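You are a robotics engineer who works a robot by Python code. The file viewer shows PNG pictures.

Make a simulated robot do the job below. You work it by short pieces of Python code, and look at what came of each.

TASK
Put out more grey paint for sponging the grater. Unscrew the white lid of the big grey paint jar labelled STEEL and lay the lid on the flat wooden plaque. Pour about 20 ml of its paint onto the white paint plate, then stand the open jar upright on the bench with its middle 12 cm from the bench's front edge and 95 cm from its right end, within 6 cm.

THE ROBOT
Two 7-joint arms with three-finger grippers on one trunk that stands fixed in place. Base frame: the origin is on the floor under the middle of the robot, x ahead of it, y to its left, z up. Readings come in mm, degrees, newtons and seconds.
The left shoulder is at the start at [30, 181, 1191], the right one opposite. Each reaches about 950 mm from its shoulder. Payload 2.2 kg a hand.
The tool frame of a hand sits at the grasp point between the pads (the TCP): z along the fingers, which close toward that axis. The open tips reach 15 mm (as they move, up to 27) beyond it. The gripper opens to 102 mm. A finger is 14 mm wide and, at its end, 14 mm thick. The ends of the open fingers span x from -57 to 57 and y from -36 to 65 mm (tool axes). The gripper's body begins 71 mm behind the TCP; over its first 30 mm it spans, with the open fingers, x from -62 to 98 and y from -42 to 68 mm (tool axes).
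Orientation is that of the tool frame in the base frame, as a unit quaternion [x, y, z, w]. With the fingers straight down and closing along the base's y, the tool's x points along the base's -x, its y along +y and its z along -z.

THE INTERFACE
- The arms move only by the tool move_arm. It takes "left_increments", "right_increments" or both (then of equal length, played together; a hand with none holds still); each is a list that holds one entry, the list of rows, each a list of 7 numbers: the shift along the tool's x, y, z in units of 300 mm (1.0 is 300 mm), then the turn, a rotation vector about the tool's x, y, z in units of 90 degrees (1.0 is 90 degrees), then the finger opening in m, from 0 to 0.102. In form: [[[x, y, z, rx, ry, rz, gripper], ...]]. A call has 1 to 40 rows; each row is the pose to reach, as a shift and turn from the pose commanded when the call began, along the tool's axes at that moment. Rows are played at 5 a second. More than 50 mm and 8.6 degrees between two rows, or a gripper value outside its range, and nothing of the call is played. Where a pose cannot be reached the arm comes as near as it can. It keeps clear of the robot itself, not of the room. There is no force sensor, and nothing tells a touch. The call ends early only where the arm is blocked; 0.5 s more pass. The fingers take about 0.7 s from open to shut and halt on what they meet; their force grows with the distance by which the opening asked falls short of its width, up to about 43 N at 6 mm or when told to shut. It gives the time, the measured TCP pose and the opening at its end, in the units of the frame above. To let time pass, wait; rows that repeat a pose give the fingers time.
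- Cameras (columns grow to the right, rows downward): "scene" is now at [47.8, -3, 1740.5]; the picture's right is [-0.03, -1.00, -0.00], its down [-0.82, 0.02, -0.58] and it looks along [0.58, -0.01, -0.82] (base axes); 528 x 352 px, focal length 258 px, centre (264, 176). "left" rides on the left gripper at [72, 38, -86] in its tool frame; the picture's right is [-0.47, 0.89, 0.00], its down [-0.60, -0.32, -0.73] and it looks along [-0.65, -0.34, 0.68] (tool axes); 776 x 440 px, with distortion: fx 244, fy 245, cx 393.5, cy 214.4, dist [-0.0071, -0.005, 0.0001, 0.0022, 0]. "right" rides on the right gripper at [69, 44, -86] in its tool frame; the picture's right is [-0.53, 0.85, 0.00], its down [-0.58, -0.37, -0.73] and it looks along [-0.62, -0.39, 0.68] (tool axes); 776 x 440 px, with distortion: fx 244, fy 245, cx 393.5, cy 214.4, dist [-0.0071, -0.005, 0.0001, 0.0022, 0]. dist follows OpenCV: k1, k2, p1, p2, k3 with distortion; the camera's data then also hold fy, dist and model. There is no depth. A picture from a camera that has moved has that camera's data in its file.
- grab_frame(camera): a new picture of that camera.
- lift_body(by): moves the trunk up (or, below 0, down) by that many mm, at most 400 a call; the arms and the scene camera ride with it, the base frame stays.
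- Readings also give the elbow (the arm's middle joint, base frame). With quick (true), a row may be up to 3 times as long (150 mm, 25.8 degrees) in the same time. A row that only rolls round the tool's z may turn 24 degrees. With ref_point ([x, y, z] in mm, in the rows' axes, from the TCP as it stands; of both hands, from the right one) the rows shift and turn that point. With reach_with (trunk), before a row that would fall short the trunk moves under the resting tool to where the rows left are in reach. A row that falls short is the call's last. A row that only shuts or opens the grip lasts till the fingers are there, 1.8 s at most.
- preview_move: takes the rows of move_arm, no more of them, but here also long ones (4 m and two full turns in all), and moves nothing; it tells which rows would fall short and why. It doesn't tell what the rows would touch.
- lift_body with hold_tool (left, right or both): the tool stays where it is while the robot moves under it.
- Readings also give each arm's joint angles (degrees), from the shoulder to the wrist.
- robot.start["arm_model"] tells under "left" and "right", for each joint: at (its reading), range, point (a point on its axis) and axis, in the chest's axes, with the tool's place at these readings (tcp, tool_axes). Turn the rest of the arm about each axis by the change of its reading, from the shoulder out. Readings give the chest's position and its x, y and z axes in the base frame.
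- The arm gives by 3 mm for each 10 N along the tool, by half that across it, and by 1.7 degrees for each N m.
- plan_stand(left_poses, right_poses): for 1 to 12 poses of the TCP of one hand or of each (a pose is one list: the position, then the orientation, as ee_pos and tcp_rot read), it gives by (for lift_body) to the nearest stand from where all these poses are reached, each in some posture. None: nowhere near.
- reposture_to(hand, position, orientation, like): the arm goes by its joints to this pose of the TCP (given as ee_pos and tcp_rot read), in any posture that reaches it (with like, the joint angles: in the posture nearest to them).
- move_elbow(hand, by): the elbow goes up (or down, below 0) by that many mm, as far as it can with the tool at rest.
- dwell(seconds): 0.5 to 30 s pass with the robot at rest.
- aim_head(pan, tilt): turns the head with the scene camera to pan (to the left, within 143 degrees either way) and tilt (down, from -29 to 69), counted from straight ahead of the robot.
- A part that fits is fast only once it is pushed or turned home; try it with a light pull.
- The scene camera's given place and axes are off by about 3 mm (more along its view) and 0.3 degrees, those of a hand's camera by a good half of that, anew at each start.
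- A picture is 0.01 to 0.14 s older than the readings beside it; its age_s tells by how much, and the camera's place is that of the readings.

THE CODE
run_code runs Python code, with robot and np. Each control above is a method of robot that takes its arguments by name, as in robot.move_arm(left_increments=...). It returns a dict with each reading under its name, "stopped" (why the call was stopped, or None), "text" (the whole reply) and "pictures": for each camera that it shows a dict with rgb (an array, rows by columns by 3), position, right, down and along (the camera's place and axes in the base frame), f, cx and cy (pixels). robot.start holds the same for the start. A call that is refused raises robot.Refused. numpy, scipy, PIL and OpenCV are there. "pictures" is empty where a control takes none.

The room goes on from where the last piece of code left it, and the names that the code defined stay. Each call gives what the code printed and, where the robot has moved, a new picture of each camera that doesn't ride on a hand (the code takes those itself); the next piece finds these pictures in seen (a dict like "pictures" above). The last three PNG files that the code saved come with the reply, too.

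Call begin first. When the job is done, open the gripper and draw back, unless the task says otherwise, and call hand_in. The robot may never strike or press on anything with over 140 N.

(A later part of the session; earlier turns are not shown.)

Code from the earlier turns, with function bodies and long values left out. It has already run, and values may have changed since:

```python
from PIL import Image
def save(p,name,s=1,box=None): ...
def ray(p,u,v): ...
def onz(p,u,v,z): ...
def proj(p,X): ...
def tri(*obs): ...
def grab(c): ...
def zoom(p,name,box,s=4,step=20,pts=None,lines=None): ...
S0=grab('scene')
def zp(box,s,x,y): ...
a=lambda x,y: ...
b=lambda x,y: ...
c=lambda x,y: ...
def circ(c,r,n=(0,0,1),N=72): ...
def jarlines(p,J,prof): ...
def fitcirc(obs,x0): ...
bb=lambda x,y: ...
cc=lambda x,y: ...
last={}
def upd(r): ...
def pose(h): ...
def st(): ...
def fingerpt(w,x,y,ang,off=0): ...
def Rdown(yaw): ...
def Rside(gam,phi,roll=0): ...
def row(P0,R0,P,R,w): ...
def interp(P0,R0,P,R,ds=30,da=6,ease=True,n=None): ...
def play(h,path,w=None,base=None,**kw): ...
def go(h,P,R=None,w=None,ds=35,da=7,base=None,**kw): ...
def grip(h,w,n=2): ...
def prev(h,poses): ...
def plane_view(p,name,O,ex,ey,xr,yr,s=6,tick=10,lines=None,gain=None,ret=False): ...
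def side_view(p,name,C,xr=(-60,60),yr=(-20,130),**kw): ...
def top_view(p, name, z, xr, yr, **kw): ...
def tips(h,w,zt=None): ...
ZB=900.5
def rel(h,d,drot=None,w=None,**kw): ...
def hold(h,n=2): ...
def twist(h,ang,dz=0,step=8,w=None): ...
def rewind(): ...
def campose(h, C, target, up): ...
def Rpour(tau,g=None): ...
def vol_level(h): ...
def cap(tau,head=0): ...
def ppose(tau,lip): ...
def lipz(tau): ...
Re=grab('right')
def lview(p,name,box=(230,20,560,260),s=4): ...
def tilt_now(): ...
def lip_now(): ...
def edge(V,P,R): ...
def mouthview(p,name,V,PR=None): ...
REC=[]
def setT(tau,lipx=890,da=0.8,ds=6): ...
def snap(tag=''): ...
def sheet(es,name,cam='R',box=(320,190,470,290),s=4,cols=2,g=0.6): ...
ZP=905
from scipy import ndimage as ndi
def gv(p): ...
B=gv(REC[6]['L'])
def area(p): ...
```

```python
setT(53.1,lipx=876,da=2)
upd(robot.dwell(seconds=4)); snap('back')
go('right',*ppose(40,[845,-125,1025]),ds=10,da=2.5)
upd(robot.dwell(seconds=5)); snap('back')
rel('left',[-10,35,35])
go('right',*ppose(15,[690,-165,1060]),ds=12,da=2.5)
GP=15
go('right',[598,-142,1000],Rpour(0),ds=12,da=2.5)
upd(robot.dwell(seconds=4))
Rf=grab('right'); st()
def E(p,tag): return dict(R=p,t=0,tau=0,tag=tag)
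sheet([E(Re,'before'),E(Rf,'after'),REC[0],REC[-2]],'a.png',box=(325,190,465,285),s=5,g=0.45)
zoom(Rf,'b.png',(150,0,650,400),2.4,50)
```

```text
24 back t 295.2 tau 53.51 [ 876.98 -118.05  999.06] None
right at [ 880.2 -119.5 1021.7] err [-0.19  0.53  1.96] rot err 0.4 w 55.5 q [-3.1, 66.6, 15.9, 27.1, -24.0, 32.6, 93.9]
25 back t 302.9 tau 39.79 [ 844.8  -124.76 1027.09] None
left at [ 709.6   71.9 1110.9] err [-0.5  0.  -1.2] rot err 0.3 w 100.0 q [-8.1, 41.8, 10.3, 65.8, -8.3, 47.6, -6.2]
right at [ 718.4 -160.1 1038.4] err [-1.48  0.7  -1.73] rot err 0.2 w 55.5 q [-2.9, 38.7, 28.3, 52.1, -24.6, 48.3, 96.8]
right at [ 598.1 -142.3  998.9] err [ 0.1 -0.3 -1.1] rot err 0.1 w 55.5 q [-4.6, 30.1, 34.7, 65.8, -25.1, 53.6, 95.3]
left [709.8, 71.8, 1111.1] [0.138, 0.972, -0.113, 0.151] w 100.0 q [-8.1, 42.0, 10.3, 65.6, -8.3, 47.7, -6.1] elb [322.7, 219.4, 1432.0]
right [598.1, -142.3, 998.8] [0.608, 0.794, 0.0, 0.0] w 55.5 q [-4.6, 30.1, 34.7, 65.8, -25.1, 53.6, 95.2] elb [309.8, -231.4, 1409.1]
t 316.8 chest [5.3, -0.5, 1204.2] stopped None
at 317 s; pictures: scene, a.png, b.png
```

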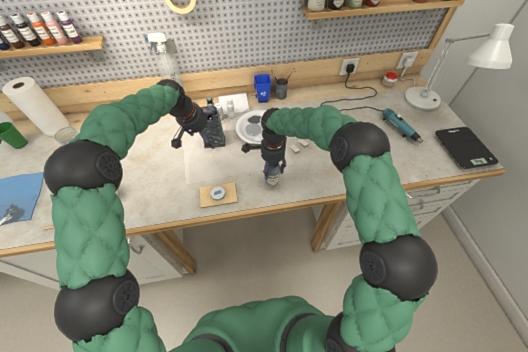

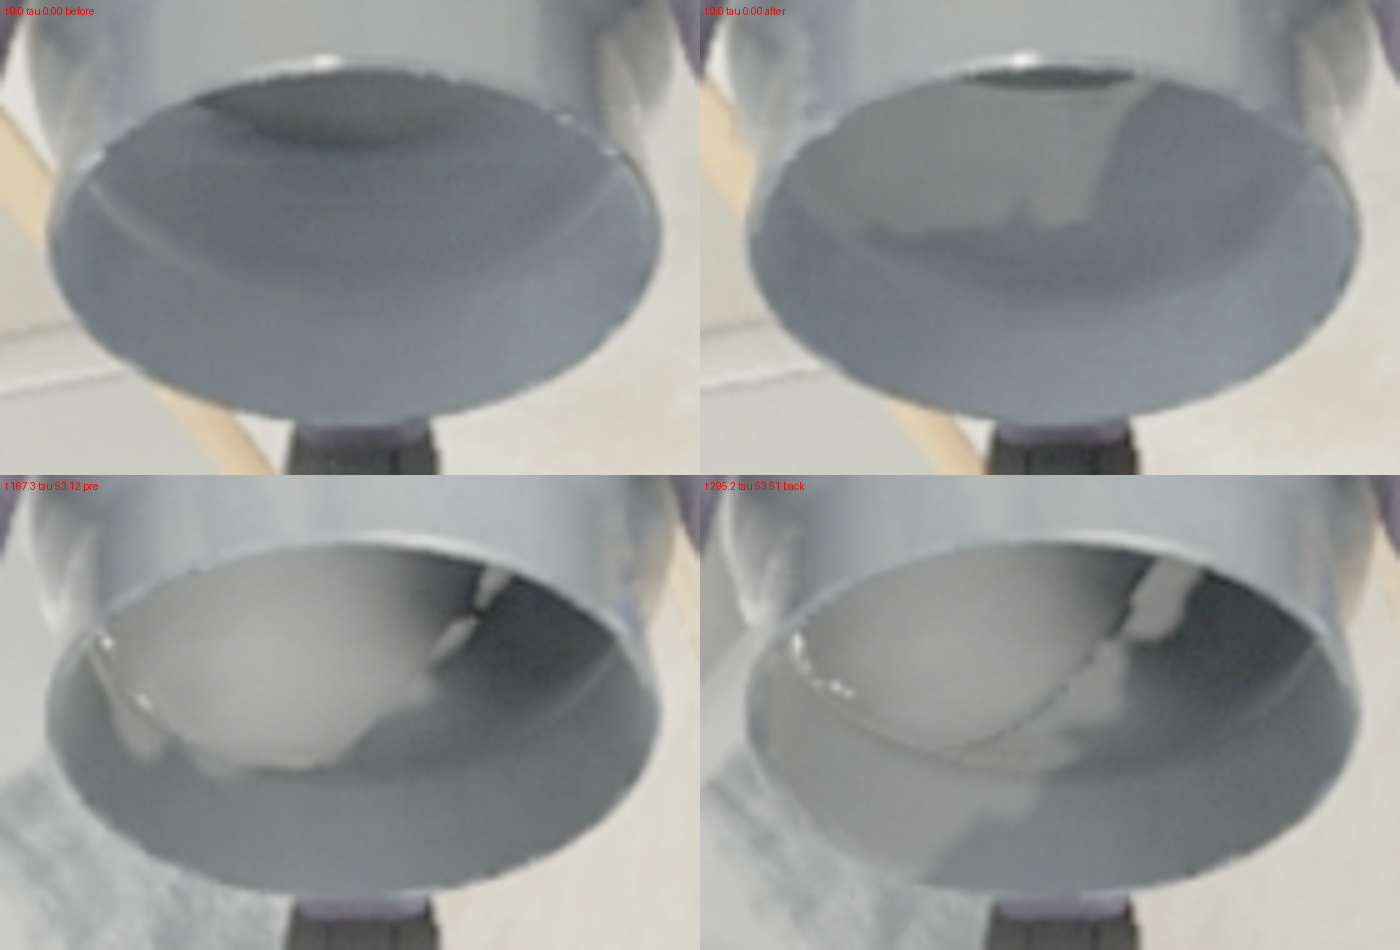

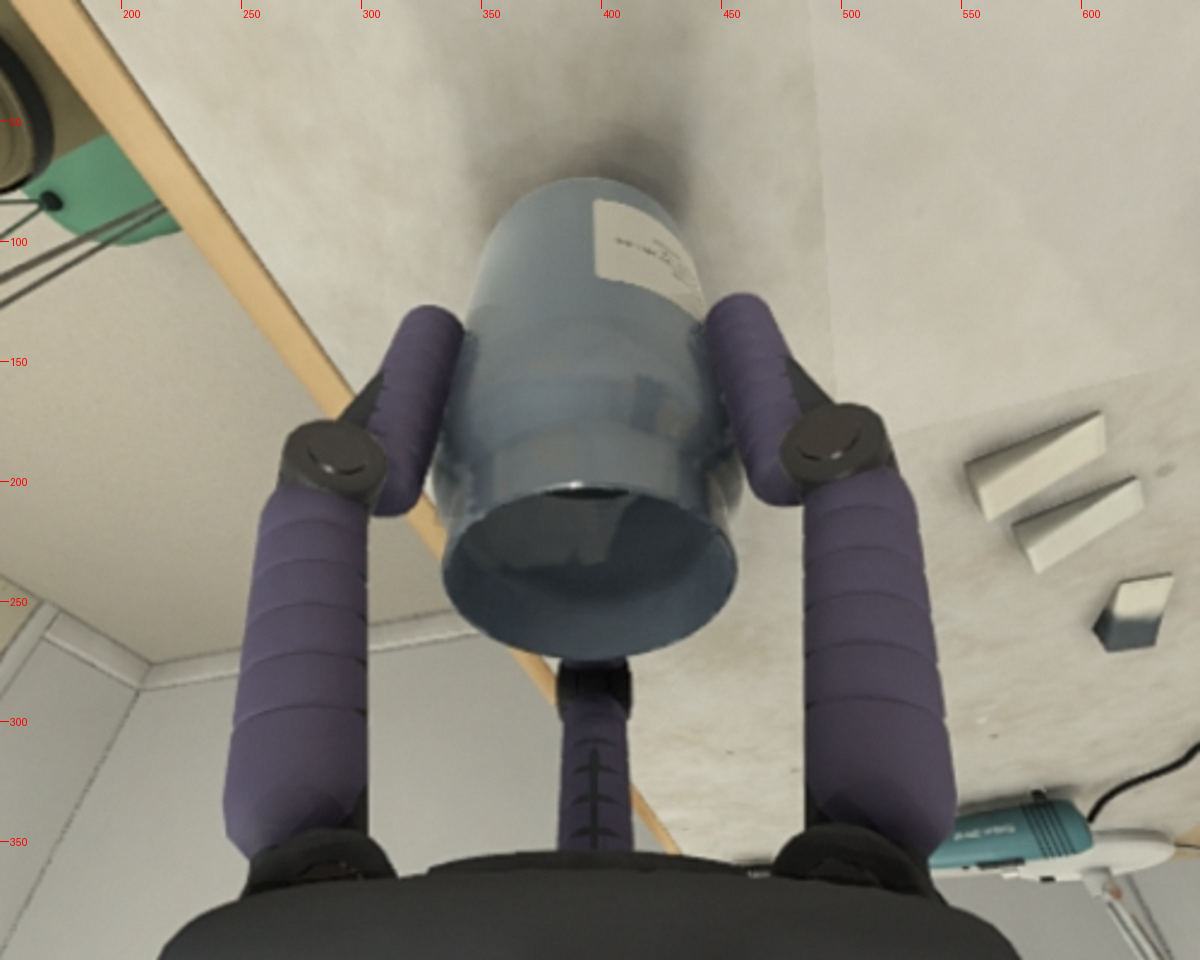

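```python
P,R=pose('right')
def wallhit(p,u,v,r=29.3):
    o,d=ray(p,u,v); o=R.inv().apply(o-P); d=R.inv().apply(d)
    A=d[:2]@d[:2];Bq=2*o[:2]@d[:2];C=o[:2]@o[:2]-r*r
    t=(-Bq+np.sqrt(Bq*Bq-4*A*C))/(2*A); return o+t*d
for yb,ya in((147,91),(143,89),(150,92)):
    x0=wallhit(Rf,*zp((325,190),5,350,yb)); x1=wallhit(Rf,*zp((325,190),5,350,ya))
    print(x0,x1,'drop',x1[2]-x0[2],'ml',(x1[2]-x0[2])*np.pi*29.3**2/1000)
upd(robot.dwell(seconds=10))
Rg=grab('right'); L2=grab('left')
sheet([E(Re,'before'),E(Rg,'after +10s')],'a.png',box=(325,190,465,285),s=5,g=0.45)
top_view(L2,'b.png',903,(560,1030),(-290,20),s=2.4,tick=20)
lview(L2,'c.png',(100,0,560,260),3)
```

```text
[-26.   -13.5   13.26] [-26.02 -13.47  22.85] drop 9.59264285070094 ml 25.871605998889052
[-26.01 -13.5   13.92] [-26.02 -13.47  23.21] drop 9.292572104235589 ml 25.062307430687188
[-26.   -13.5   12.77] [-26.02 -13.47  22.67] drop 9.905082403294259 ml 26.714263557287865
at 327 s; pictures: scene, a.png, b.png, c.png
```

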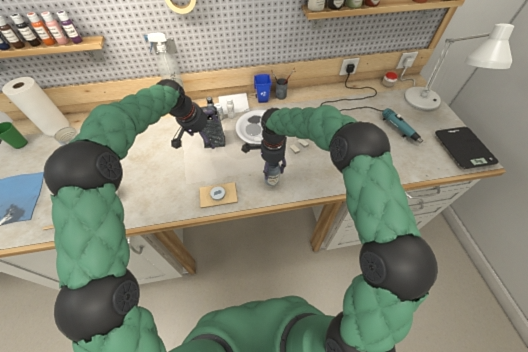

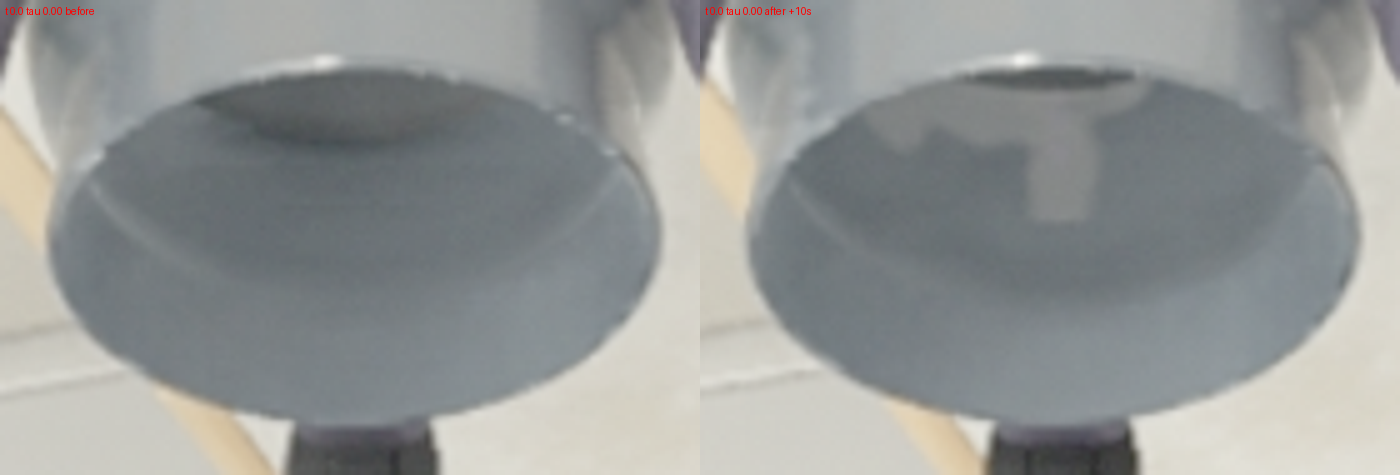

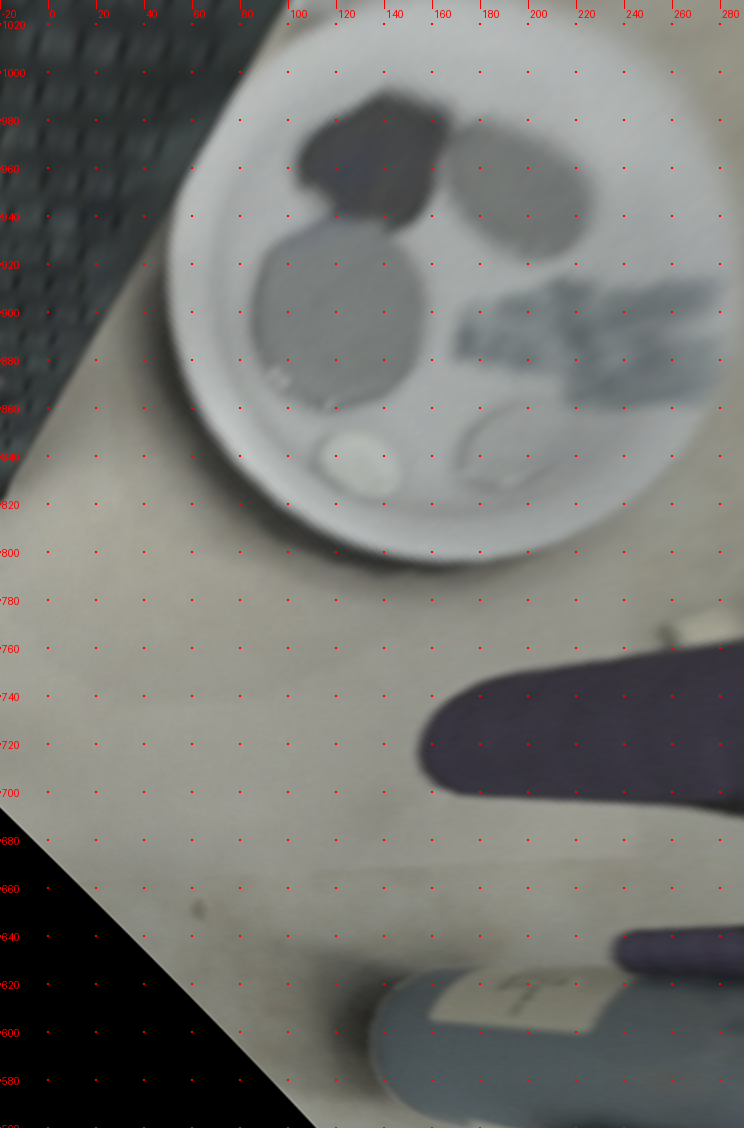

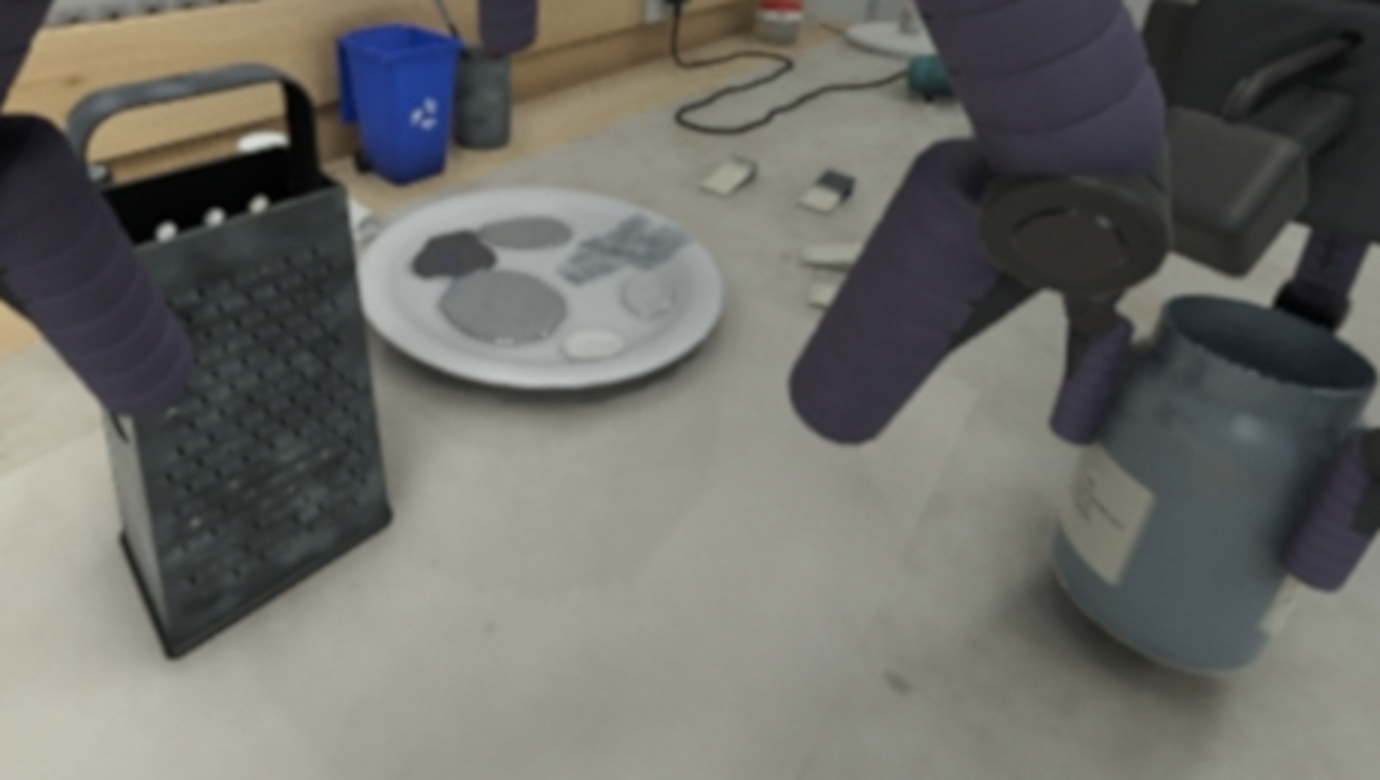

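```python
go('left',[600,130,1060],Rdown(-45))
go('right',[598,-142,984],Rpour(0),ds=4)
upd(robot.dwell(seconds=0.5)); print(last['right_ee_pos'],tilt_now())
side_view(grab('left'),'a.png',[598,-142,ZB],s=6,xr=(-60,60),yr=(-40,60))
for i in range(3):
    rel('right',[0,0,-2]); upd(robot.dwell(seconds=0.5)); print(last['right_ee_pos'],tilt_now())
    side_view(grab('left'),'b.png' if i==0 else 'c.png',[598,-142,ZB],s=6,xr=(-60,60),yr=(-40,60))
```

```text
left at [ 599.9  129.3 1059.1] err [-0.1 -0.7 -0.9] rot err 0.3 w 100.0 q [-7.8, 34.6, 14.9, 78.6, -23.8, 56.6, -23.3]
right at [ 598.9 -143.4  985.5] err [ 0.9 -1.4  1.5] rot err 0.1 w 55.5 q [-4.0, 31.0, 35.4, 65.7, -25.6, 52.1, 95.5]
[599.3, -143.2, 985.4] 1.2074182697257333e-06
right at [ 599.  -141.3  983.9] err [-0.3  1.9  0.5] rot err 0.0 w 55.5 q [-4.0, 31.2, 35.3, 65.5, -25.7, 52.1, 95.5]
[598.9, -141.4, 983.7] 1.2074182697257333e-06
right at [ 599.4 -143.1  983.1] err [ 0.5 -1.7  1.4] rot err 0.2 w 55.5 q [-3.8, 31.4, 35.4, 65.4, -25.8, 51.8, 95.5]
[599.4, -143.0, 983.1] 1.2074182697257333e-06
right at [ 598.8 -142.3  980.6] err [-0.6  0.7 -0.5] rot err 0.0 w 55.5 q [-3.9, 31.4, 35.6, 65.5, -25.9, 51.6, 95.7]
[598.9, -142.2, 980.6] 1.2074182697257333e-06
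at 334 s; pictures: scene, a.png, b.png, c.png
```

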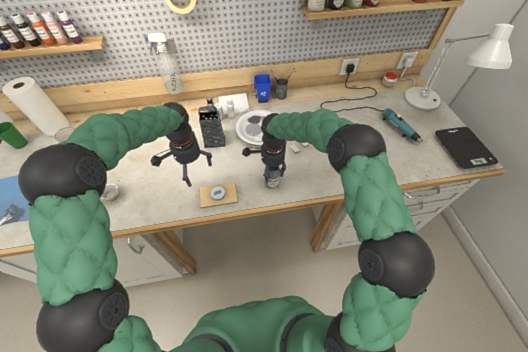

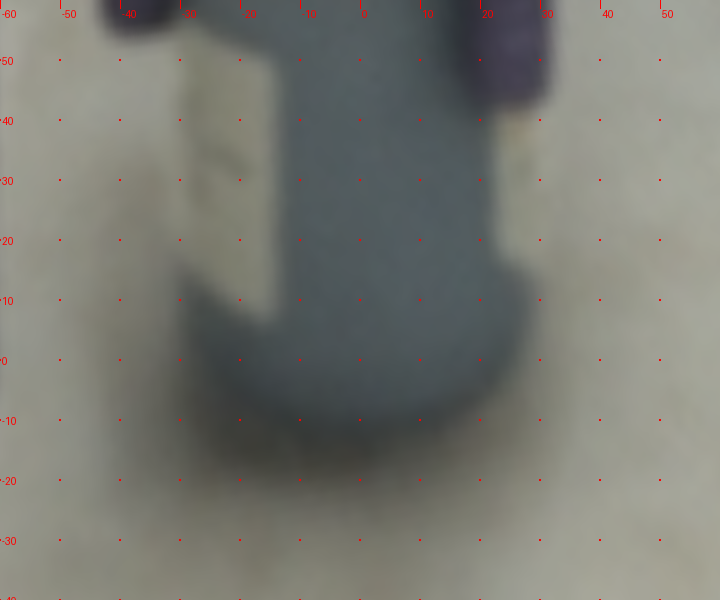

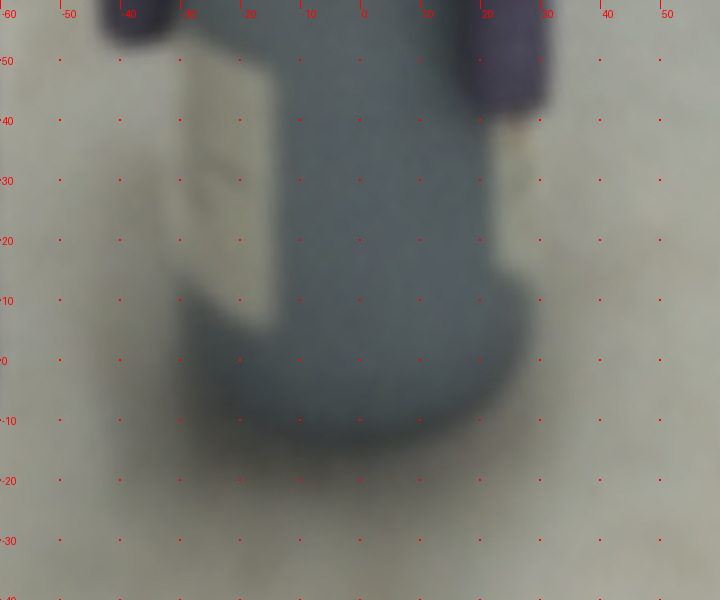

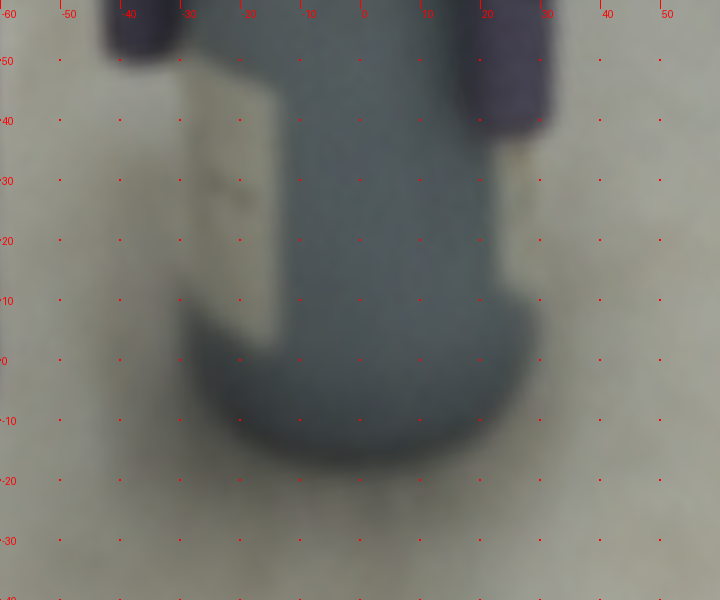

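```python
rel('right',[0,0,-1.5]); upd(robot.dwell(seconds=0.5)); print(last['right_ee_pos'])
grip('right',0.07,2)
grip('right',0.102,3)
rel('right',[0,0,70],ds=10)
upd(robot.dwell(seconds=20))
Rh=grab('right'); print(Rh['position'])
top_view(Rh,'a.png',1005.5,(560,640),(-182,-102),s=10)
rel('right',[0,0,60],ds=20)
Ri=grab('right'); print(Ri['position'])
top_view(Ri,'b.png',1005.5,(560,640),(-182,-102),s=10)
zoom(Ri,'c.png',(0,0,776,440),1.8,50)
```

```text
right at [ 598.9 -142.1  980.5] err [0.  0.1 1.4] rot err 0.0 w 55.5 q [-3.9, 31.5, 35.5, 65.4, -26.0, 51.8, 95.8]
[598.9, -142.1, 980.5]
right grip 0.07 -> 68.2 [599.1, -142.4, 978.2] None
right grip 0.102 -> 100.1 [598.7, -143.3, 978.0] None
right at [ 601.1 -143.4 1049.5] err [ 2.4 -0.1  1.5] rot err 0.2 w 100.1 q [-6.2, 27.1, 32.6, 66.3, -23.7, 58.6, 94.5]
[ 622.4  -65.5 1133.2]
right at [ 600.5 -144.4 1108.6] err [-0.6 -1.  -1. ] rot err 0.2 w 100.1 q [-8.2, 24.6, 29.3, 65.4, -22.1, 65.3, 93.3]
[ 624.6  -64.3 1194.7]
at 361 s; pictures: scene, a.png, b.png, c.png
```

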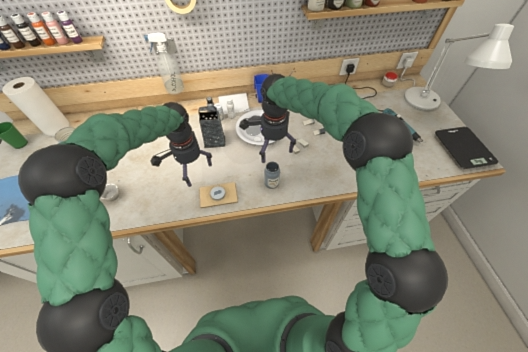

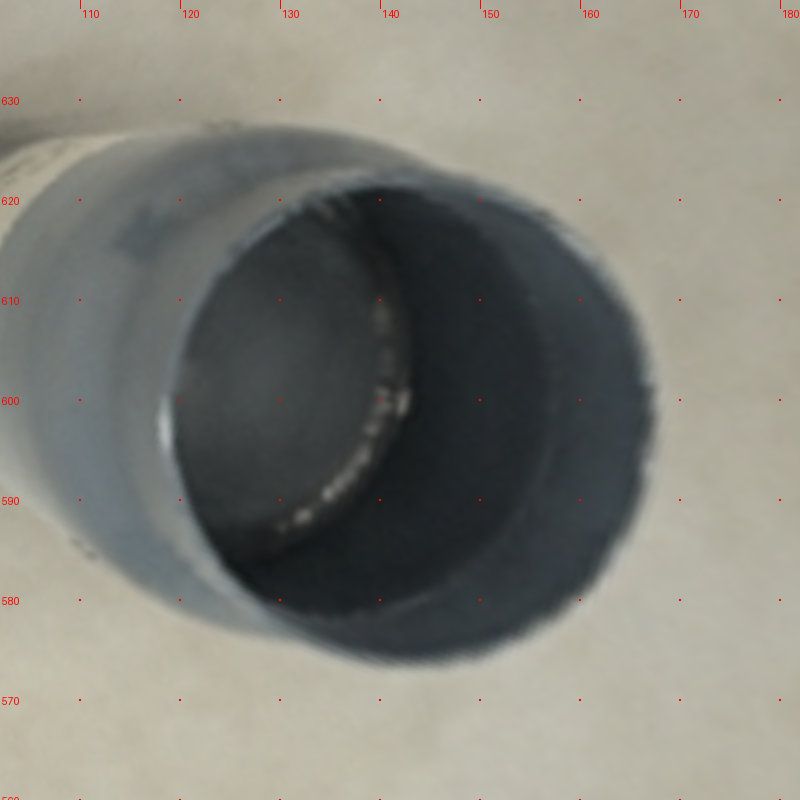

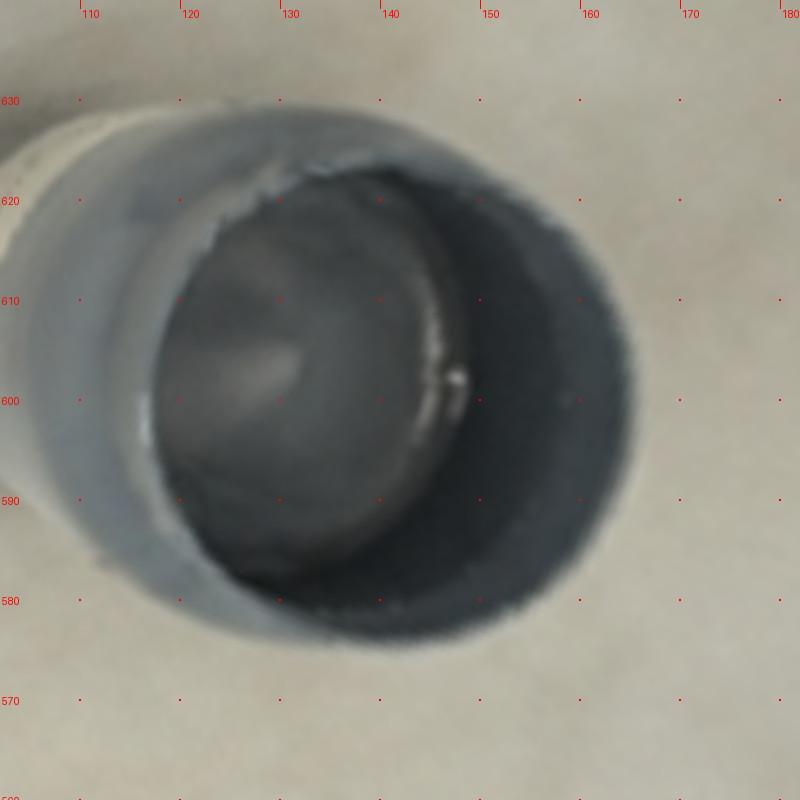

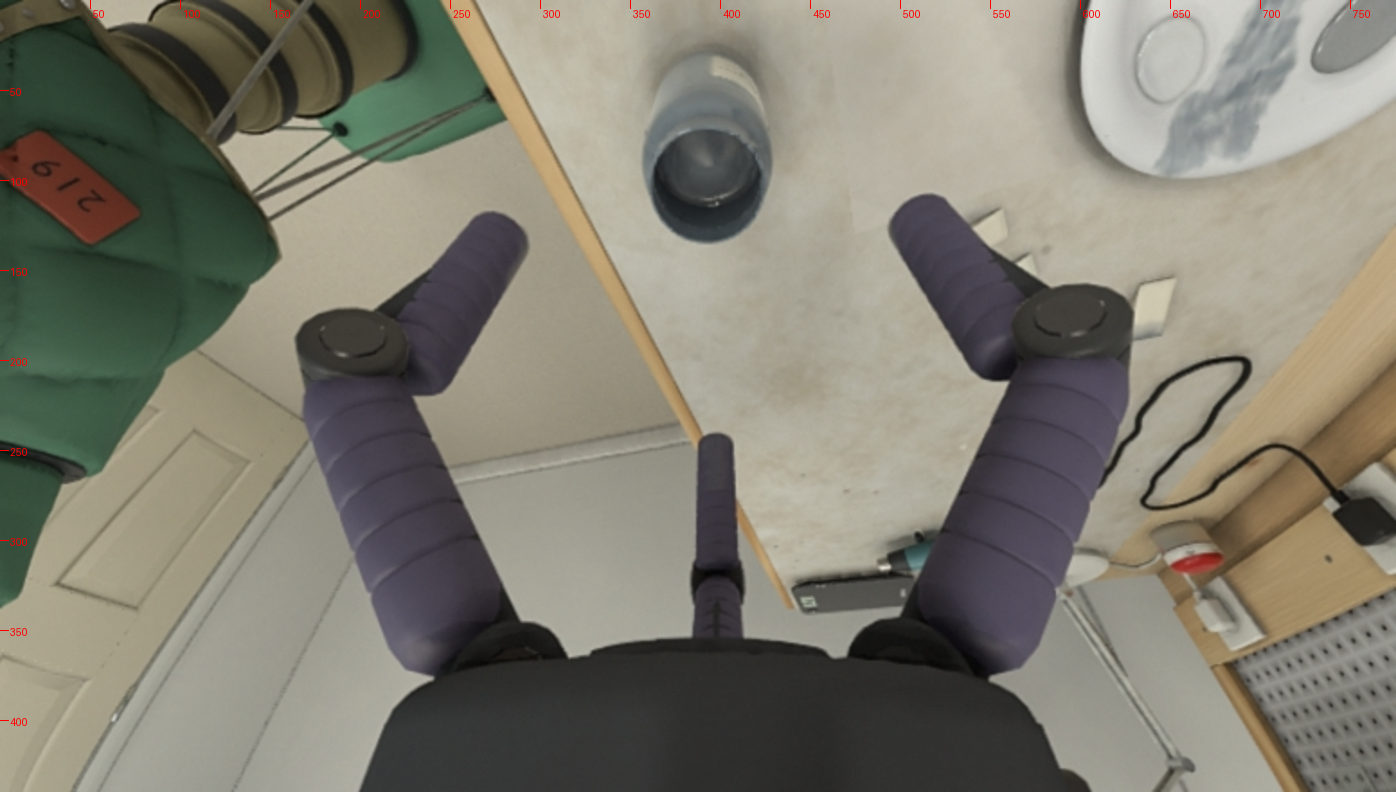

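```python
go('right',[430,-330,1160],Rdown(-30))
go('left',[450,320,1170],Rdown(0))
robot.aim_head(pan=-1.5,tilt=54.6)
S3=grab('scene')
top_view(S0,'a.png',903,(450,1180),(-500,300),s=1.3,tick=100)
top_view(S3,'b.png',903,(450,1180),(-500,300),s=1.3,tick=100)
zoom(S3,'c.png',(180,70,380,230),6,0)
st()
```

```text
right at [ 429.2 -330.3 1159.2] err [-0.8 -0.3 -0.8] rot err 0.2 w 100.1 q [10.8, -8.3, 29.8, 95.2, -22.5, 61.4, 29.5]
left at [ 449.1  322.1 1172.1] err [-0.9  2.1  2.1] rot err 0.3 w 100.0 q [8.5, 1.9, 14.6, 100.6, -23.1, 61.7, 2.4]
left [449.1, 322.1, 1172.1] [0.0, 1.0, 0.003, 0.0] w 100.0 q [8.5, 1.9, 14.6, 100.6, -23.1, 61.7, 2.4] elb [123.0, 318.9, 1535.7]
right [430.3, -329.2, 1159.1] [0.258, 0.966, 0.001, -0.002] w 100.1 q [10.9, -8.0, 29.8, 95.0, -22.4, 61.4, 29.5] elb [106.2, -313.0, 1525.4]
t 367.0 chest [3.0, -0.5, 1205.2] stopped None
at 368 s; pictures: scene, a.png, b.png, c.png
```

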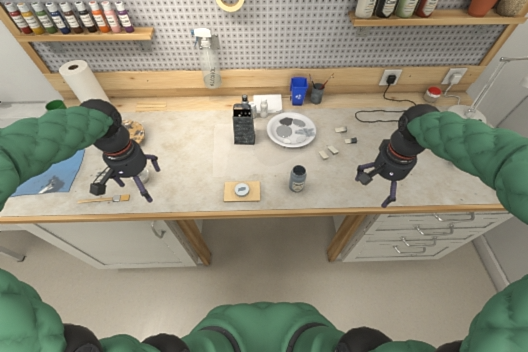

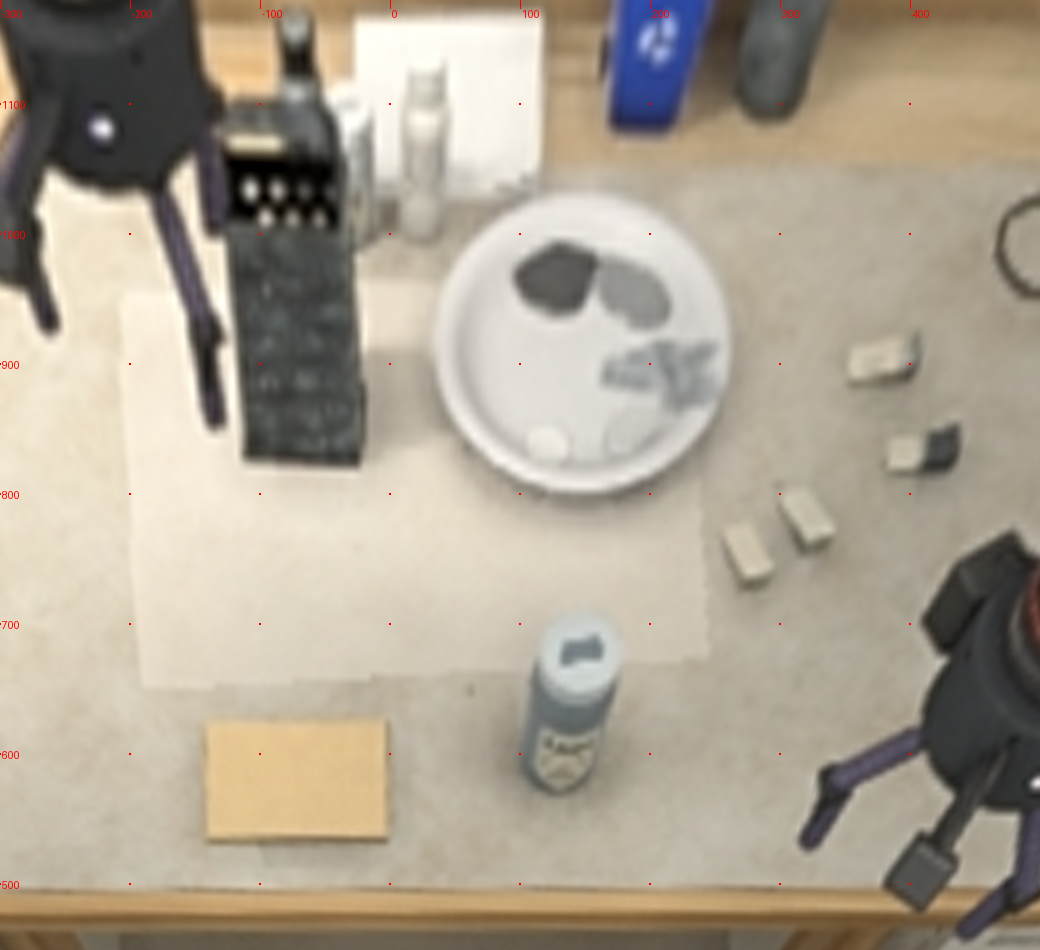

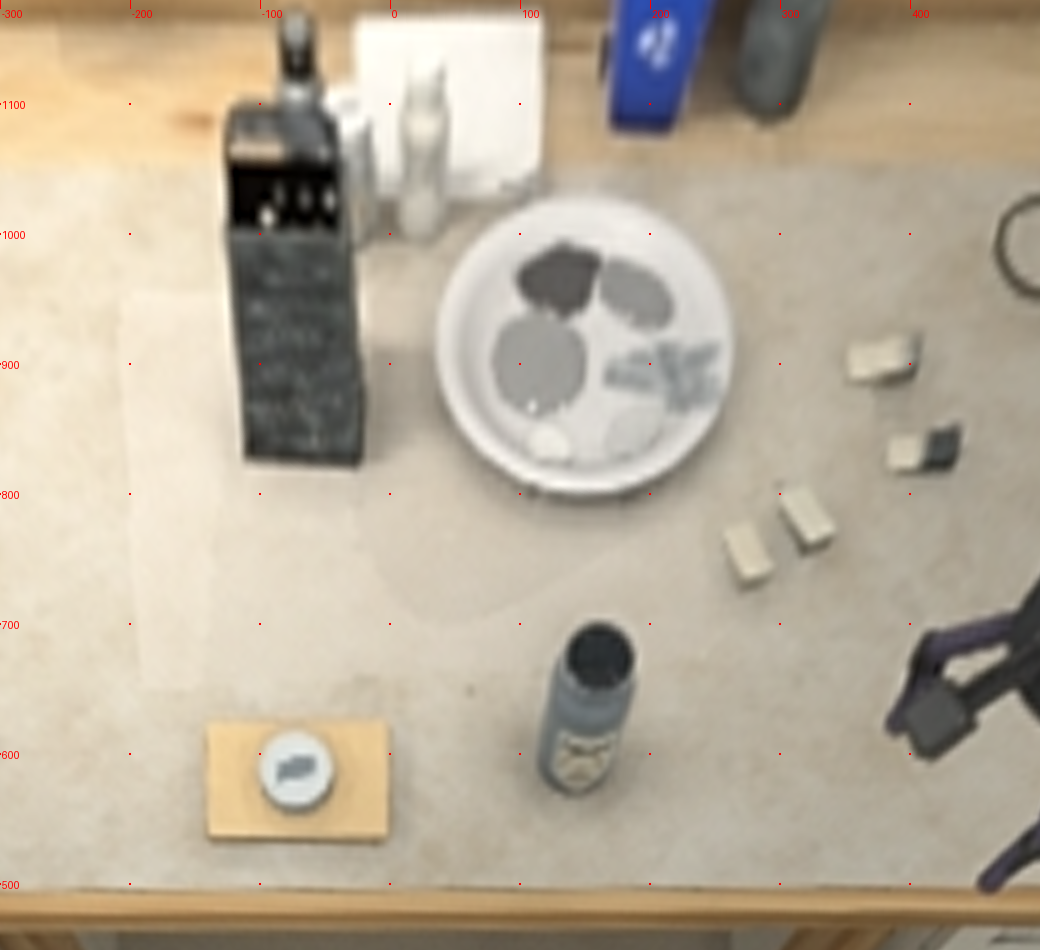

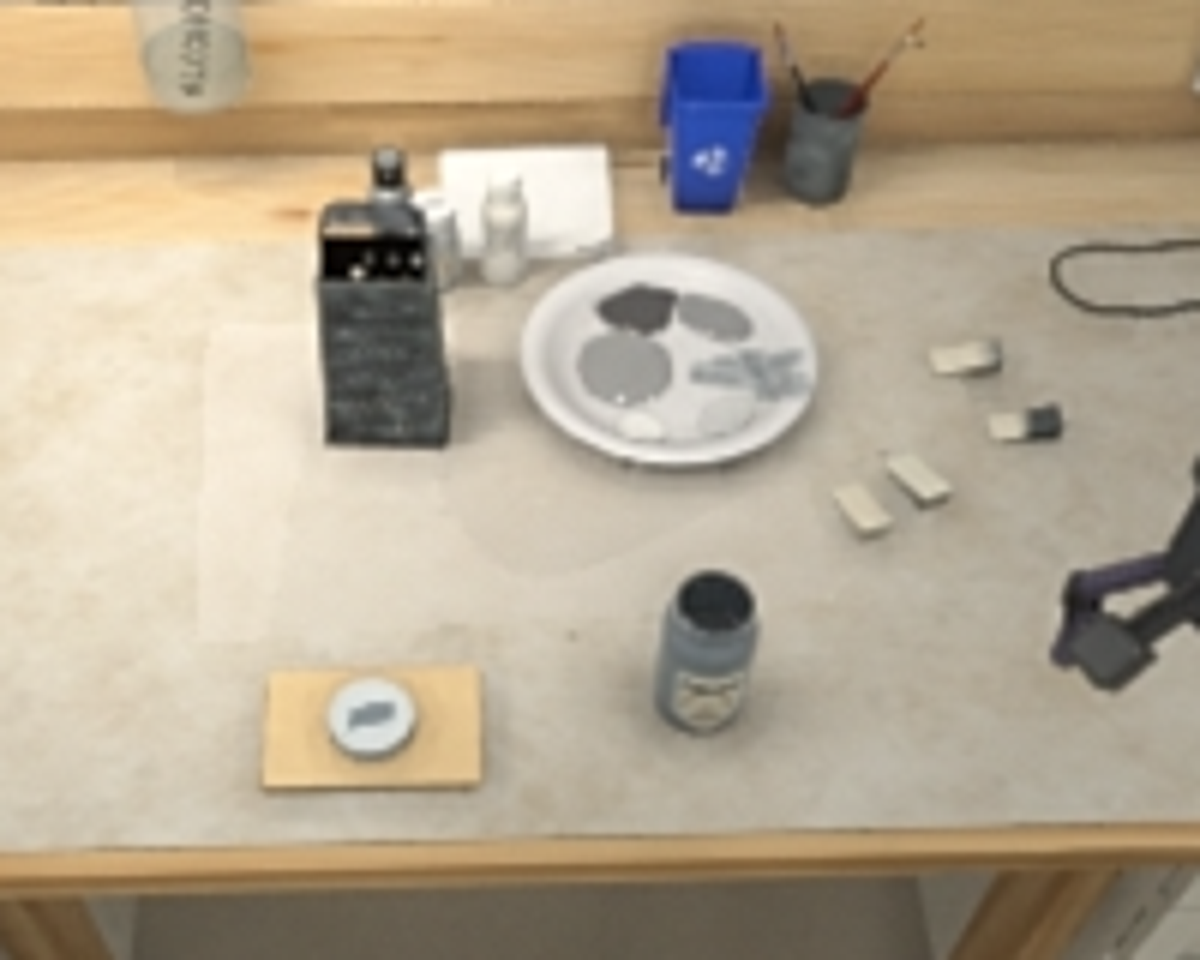

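```python
go('right',[600,-200,1160],Rdown(20))
go('right',[715,-130,1075],Rside(5,75,-60))
Rk=grab('right'); print(Rk['position'])
top_view(Rk,'a.png',902,(640,960),(-300,40),s=3.2,tick=20)
Image.fromarray(Rk['rgb']).rotate(180).resize((1396,792),Image.LANCZOS).save('b.png')
```

```text
right at [ 598.3 -201.  1160.1] err [-1.7 -1.   0.1] rot err 0.4 w 100.1 q [-4.7, 23.3, 21.6, 67.7, -21.5, 70.4, -7.3]
right at [ 717.1 -128.8 1076.1] err [2.1 1.2 1.1] rot err 0.3 w 100.1 q [-6.8, 42.4, 15.8, 60.3, -25.4, 50.5, -136.5]
[ 736.9 -200.6 1167.5]
at 378 s; pictures: scene, a.png, b.png
```

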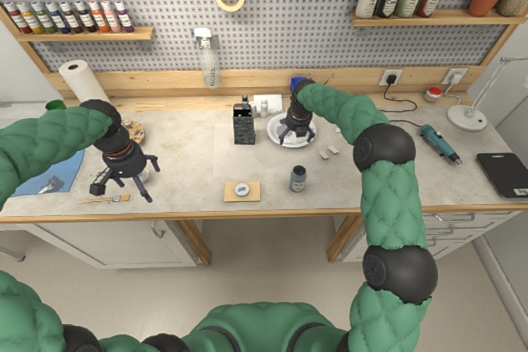

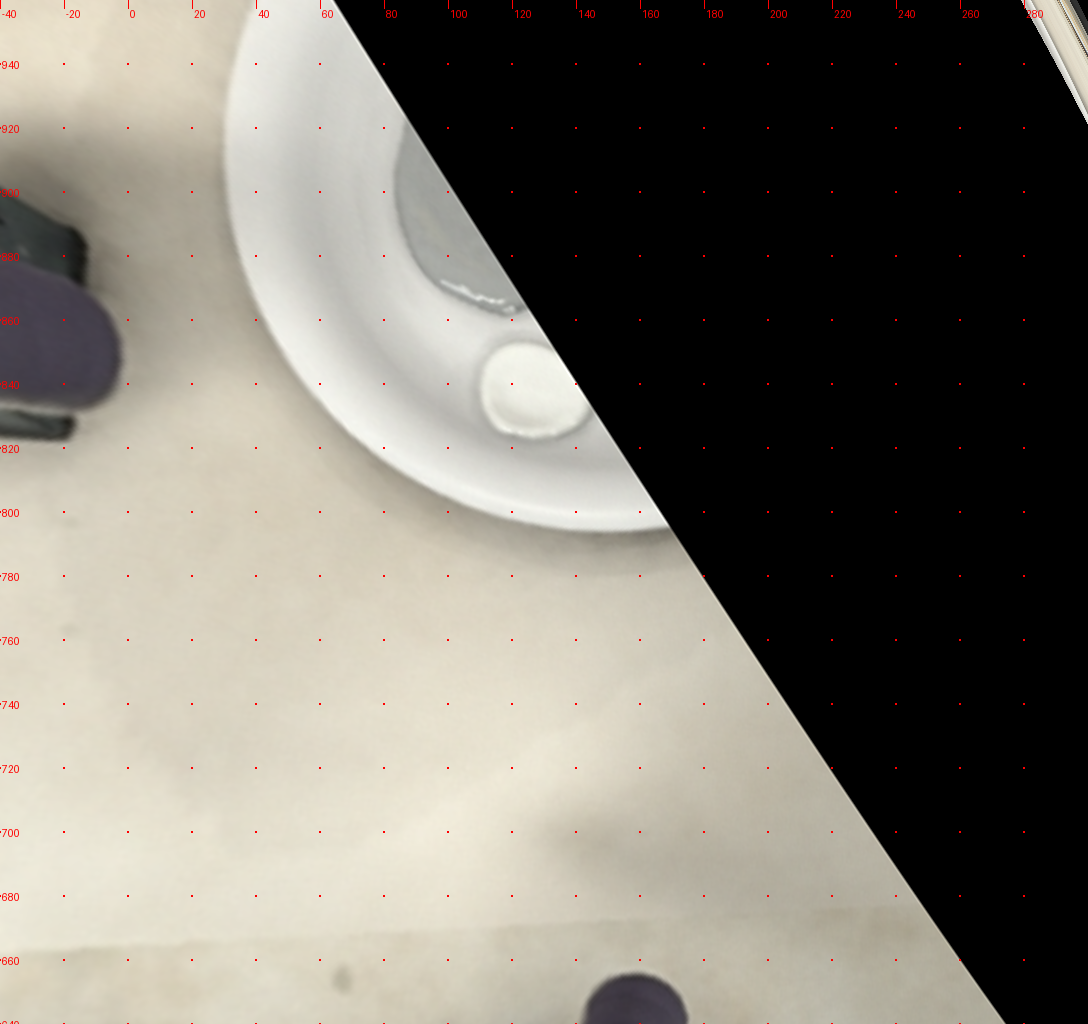

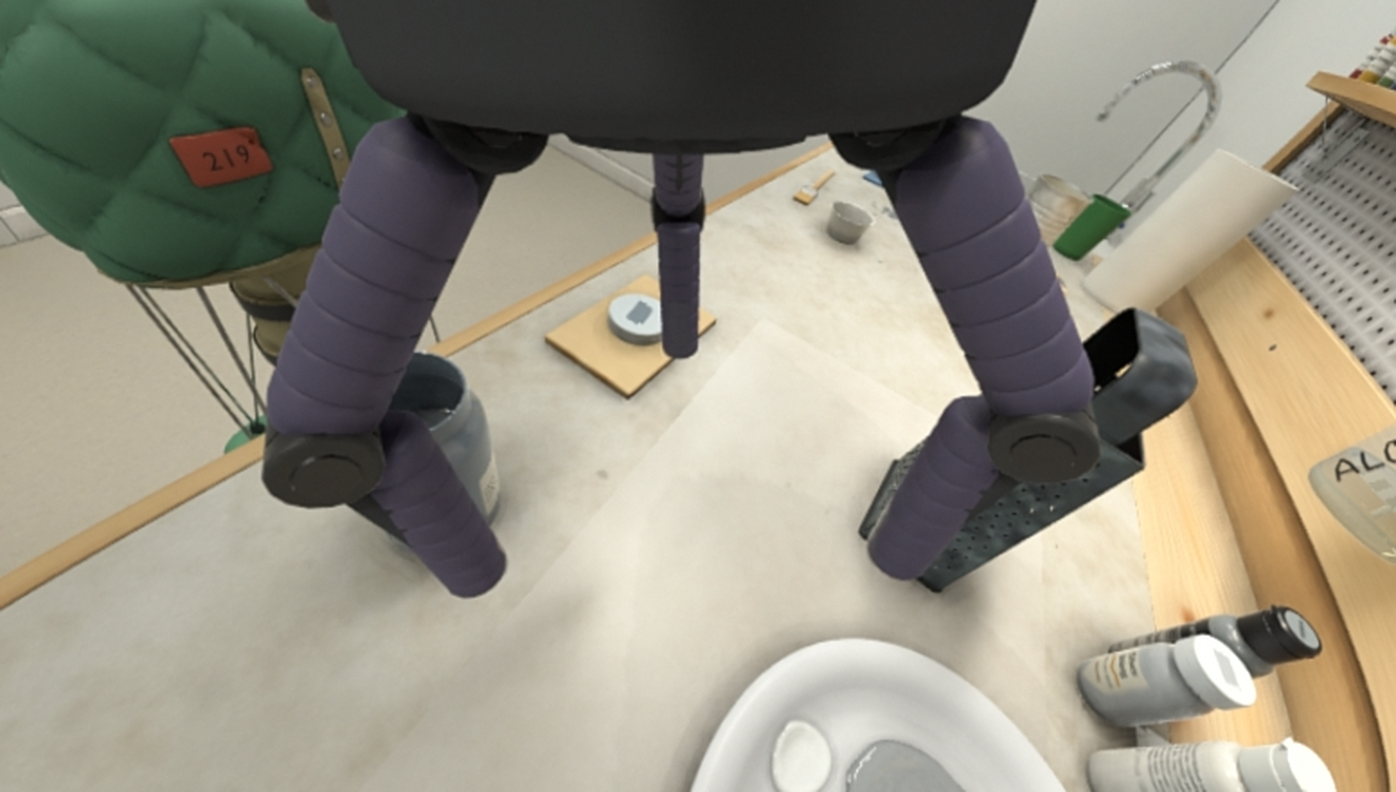

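```python
go('right',[690,-140,1120],Rdown(32))
Rk=grab('right'); print(Rk['position'])
top_view(Rk,'a.png',903,(640,1040),(-300,20),s=2.8,tick=20)
go('right',[430,-330,1160],Rdown(0))
st()
```

```text
right at [ 689.4 -139.8 1118.9] err [-0.6  0.2 -1.1] rot err 0.2 w 100.1 q [-7.6, 47.3, 12.9, 46.8, -20.5, 76.4, -19.1]
[ 608.3 -140.3 1205.9]
right at [ 429.5 -331.  1160.3] err [-0.5 -1.   0.3] rot err 0.4 w 100.1 q [11.1, -7.3, 27.7, 96.5, -22.3, 60.6, -0.7]
left [447.8, 321.9, 1171.3] [0.0, 1.0, 0.004, 0.0] w 100.0 q [8.4, 1.9, 14.6, 100.5, -23.2, 61.8, 2.5] elb [127.2, 314.3, 1534.9]
right [429.5, -331.0, 1160.3] [-0.001, 1.0, 0.003, 0.002] w 100.1 q [11.1, -7.3, 27.7, 96.5, -22.3, 60.6, -0.7] elb [105.7, -314.8, 1527.8]
t 386.5 chest [2.6, 1.2, 1204.8] stopped None
at 387 s; pictures: scene, a.png
```

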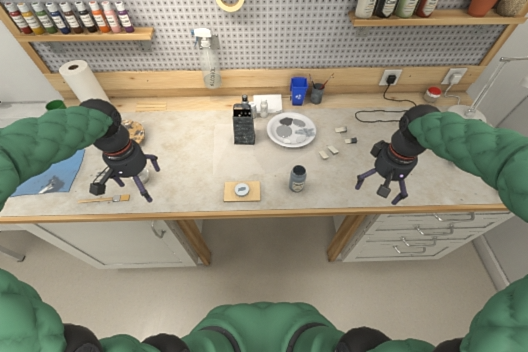

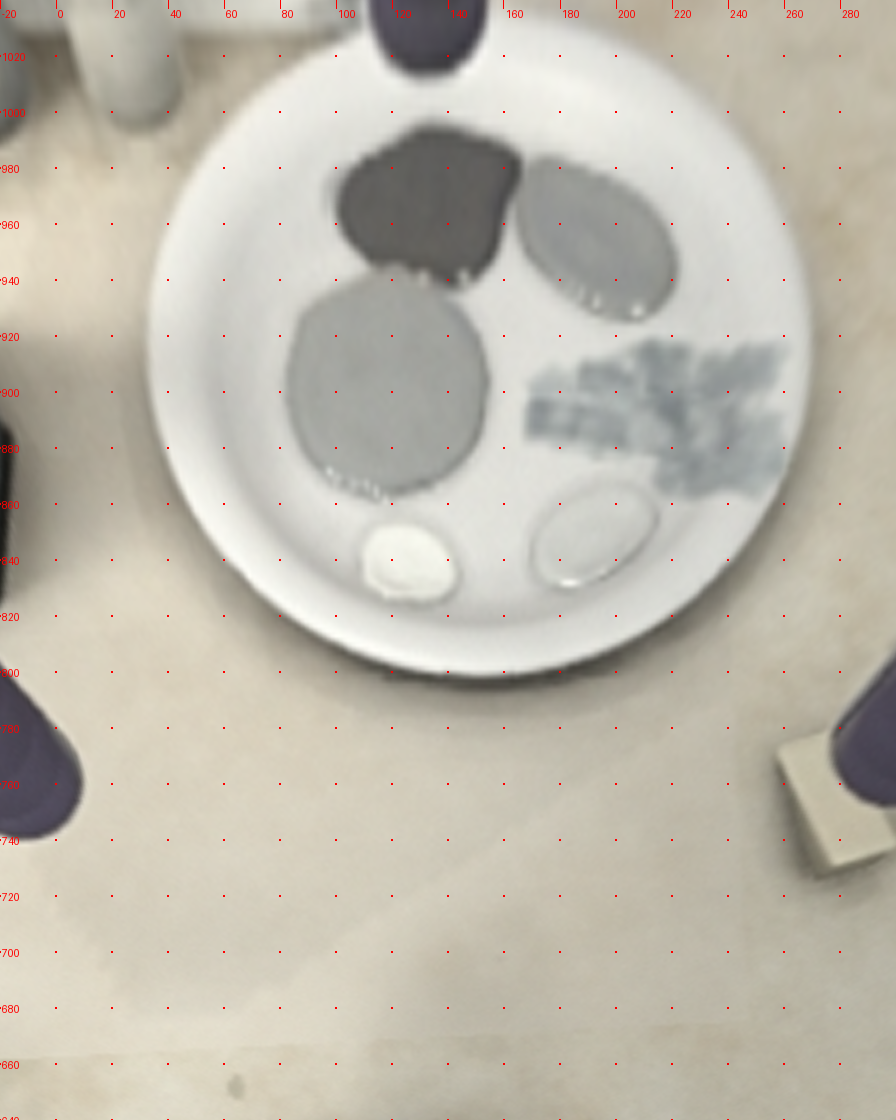

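Request:
hand_in()

```text
Handed in.
```

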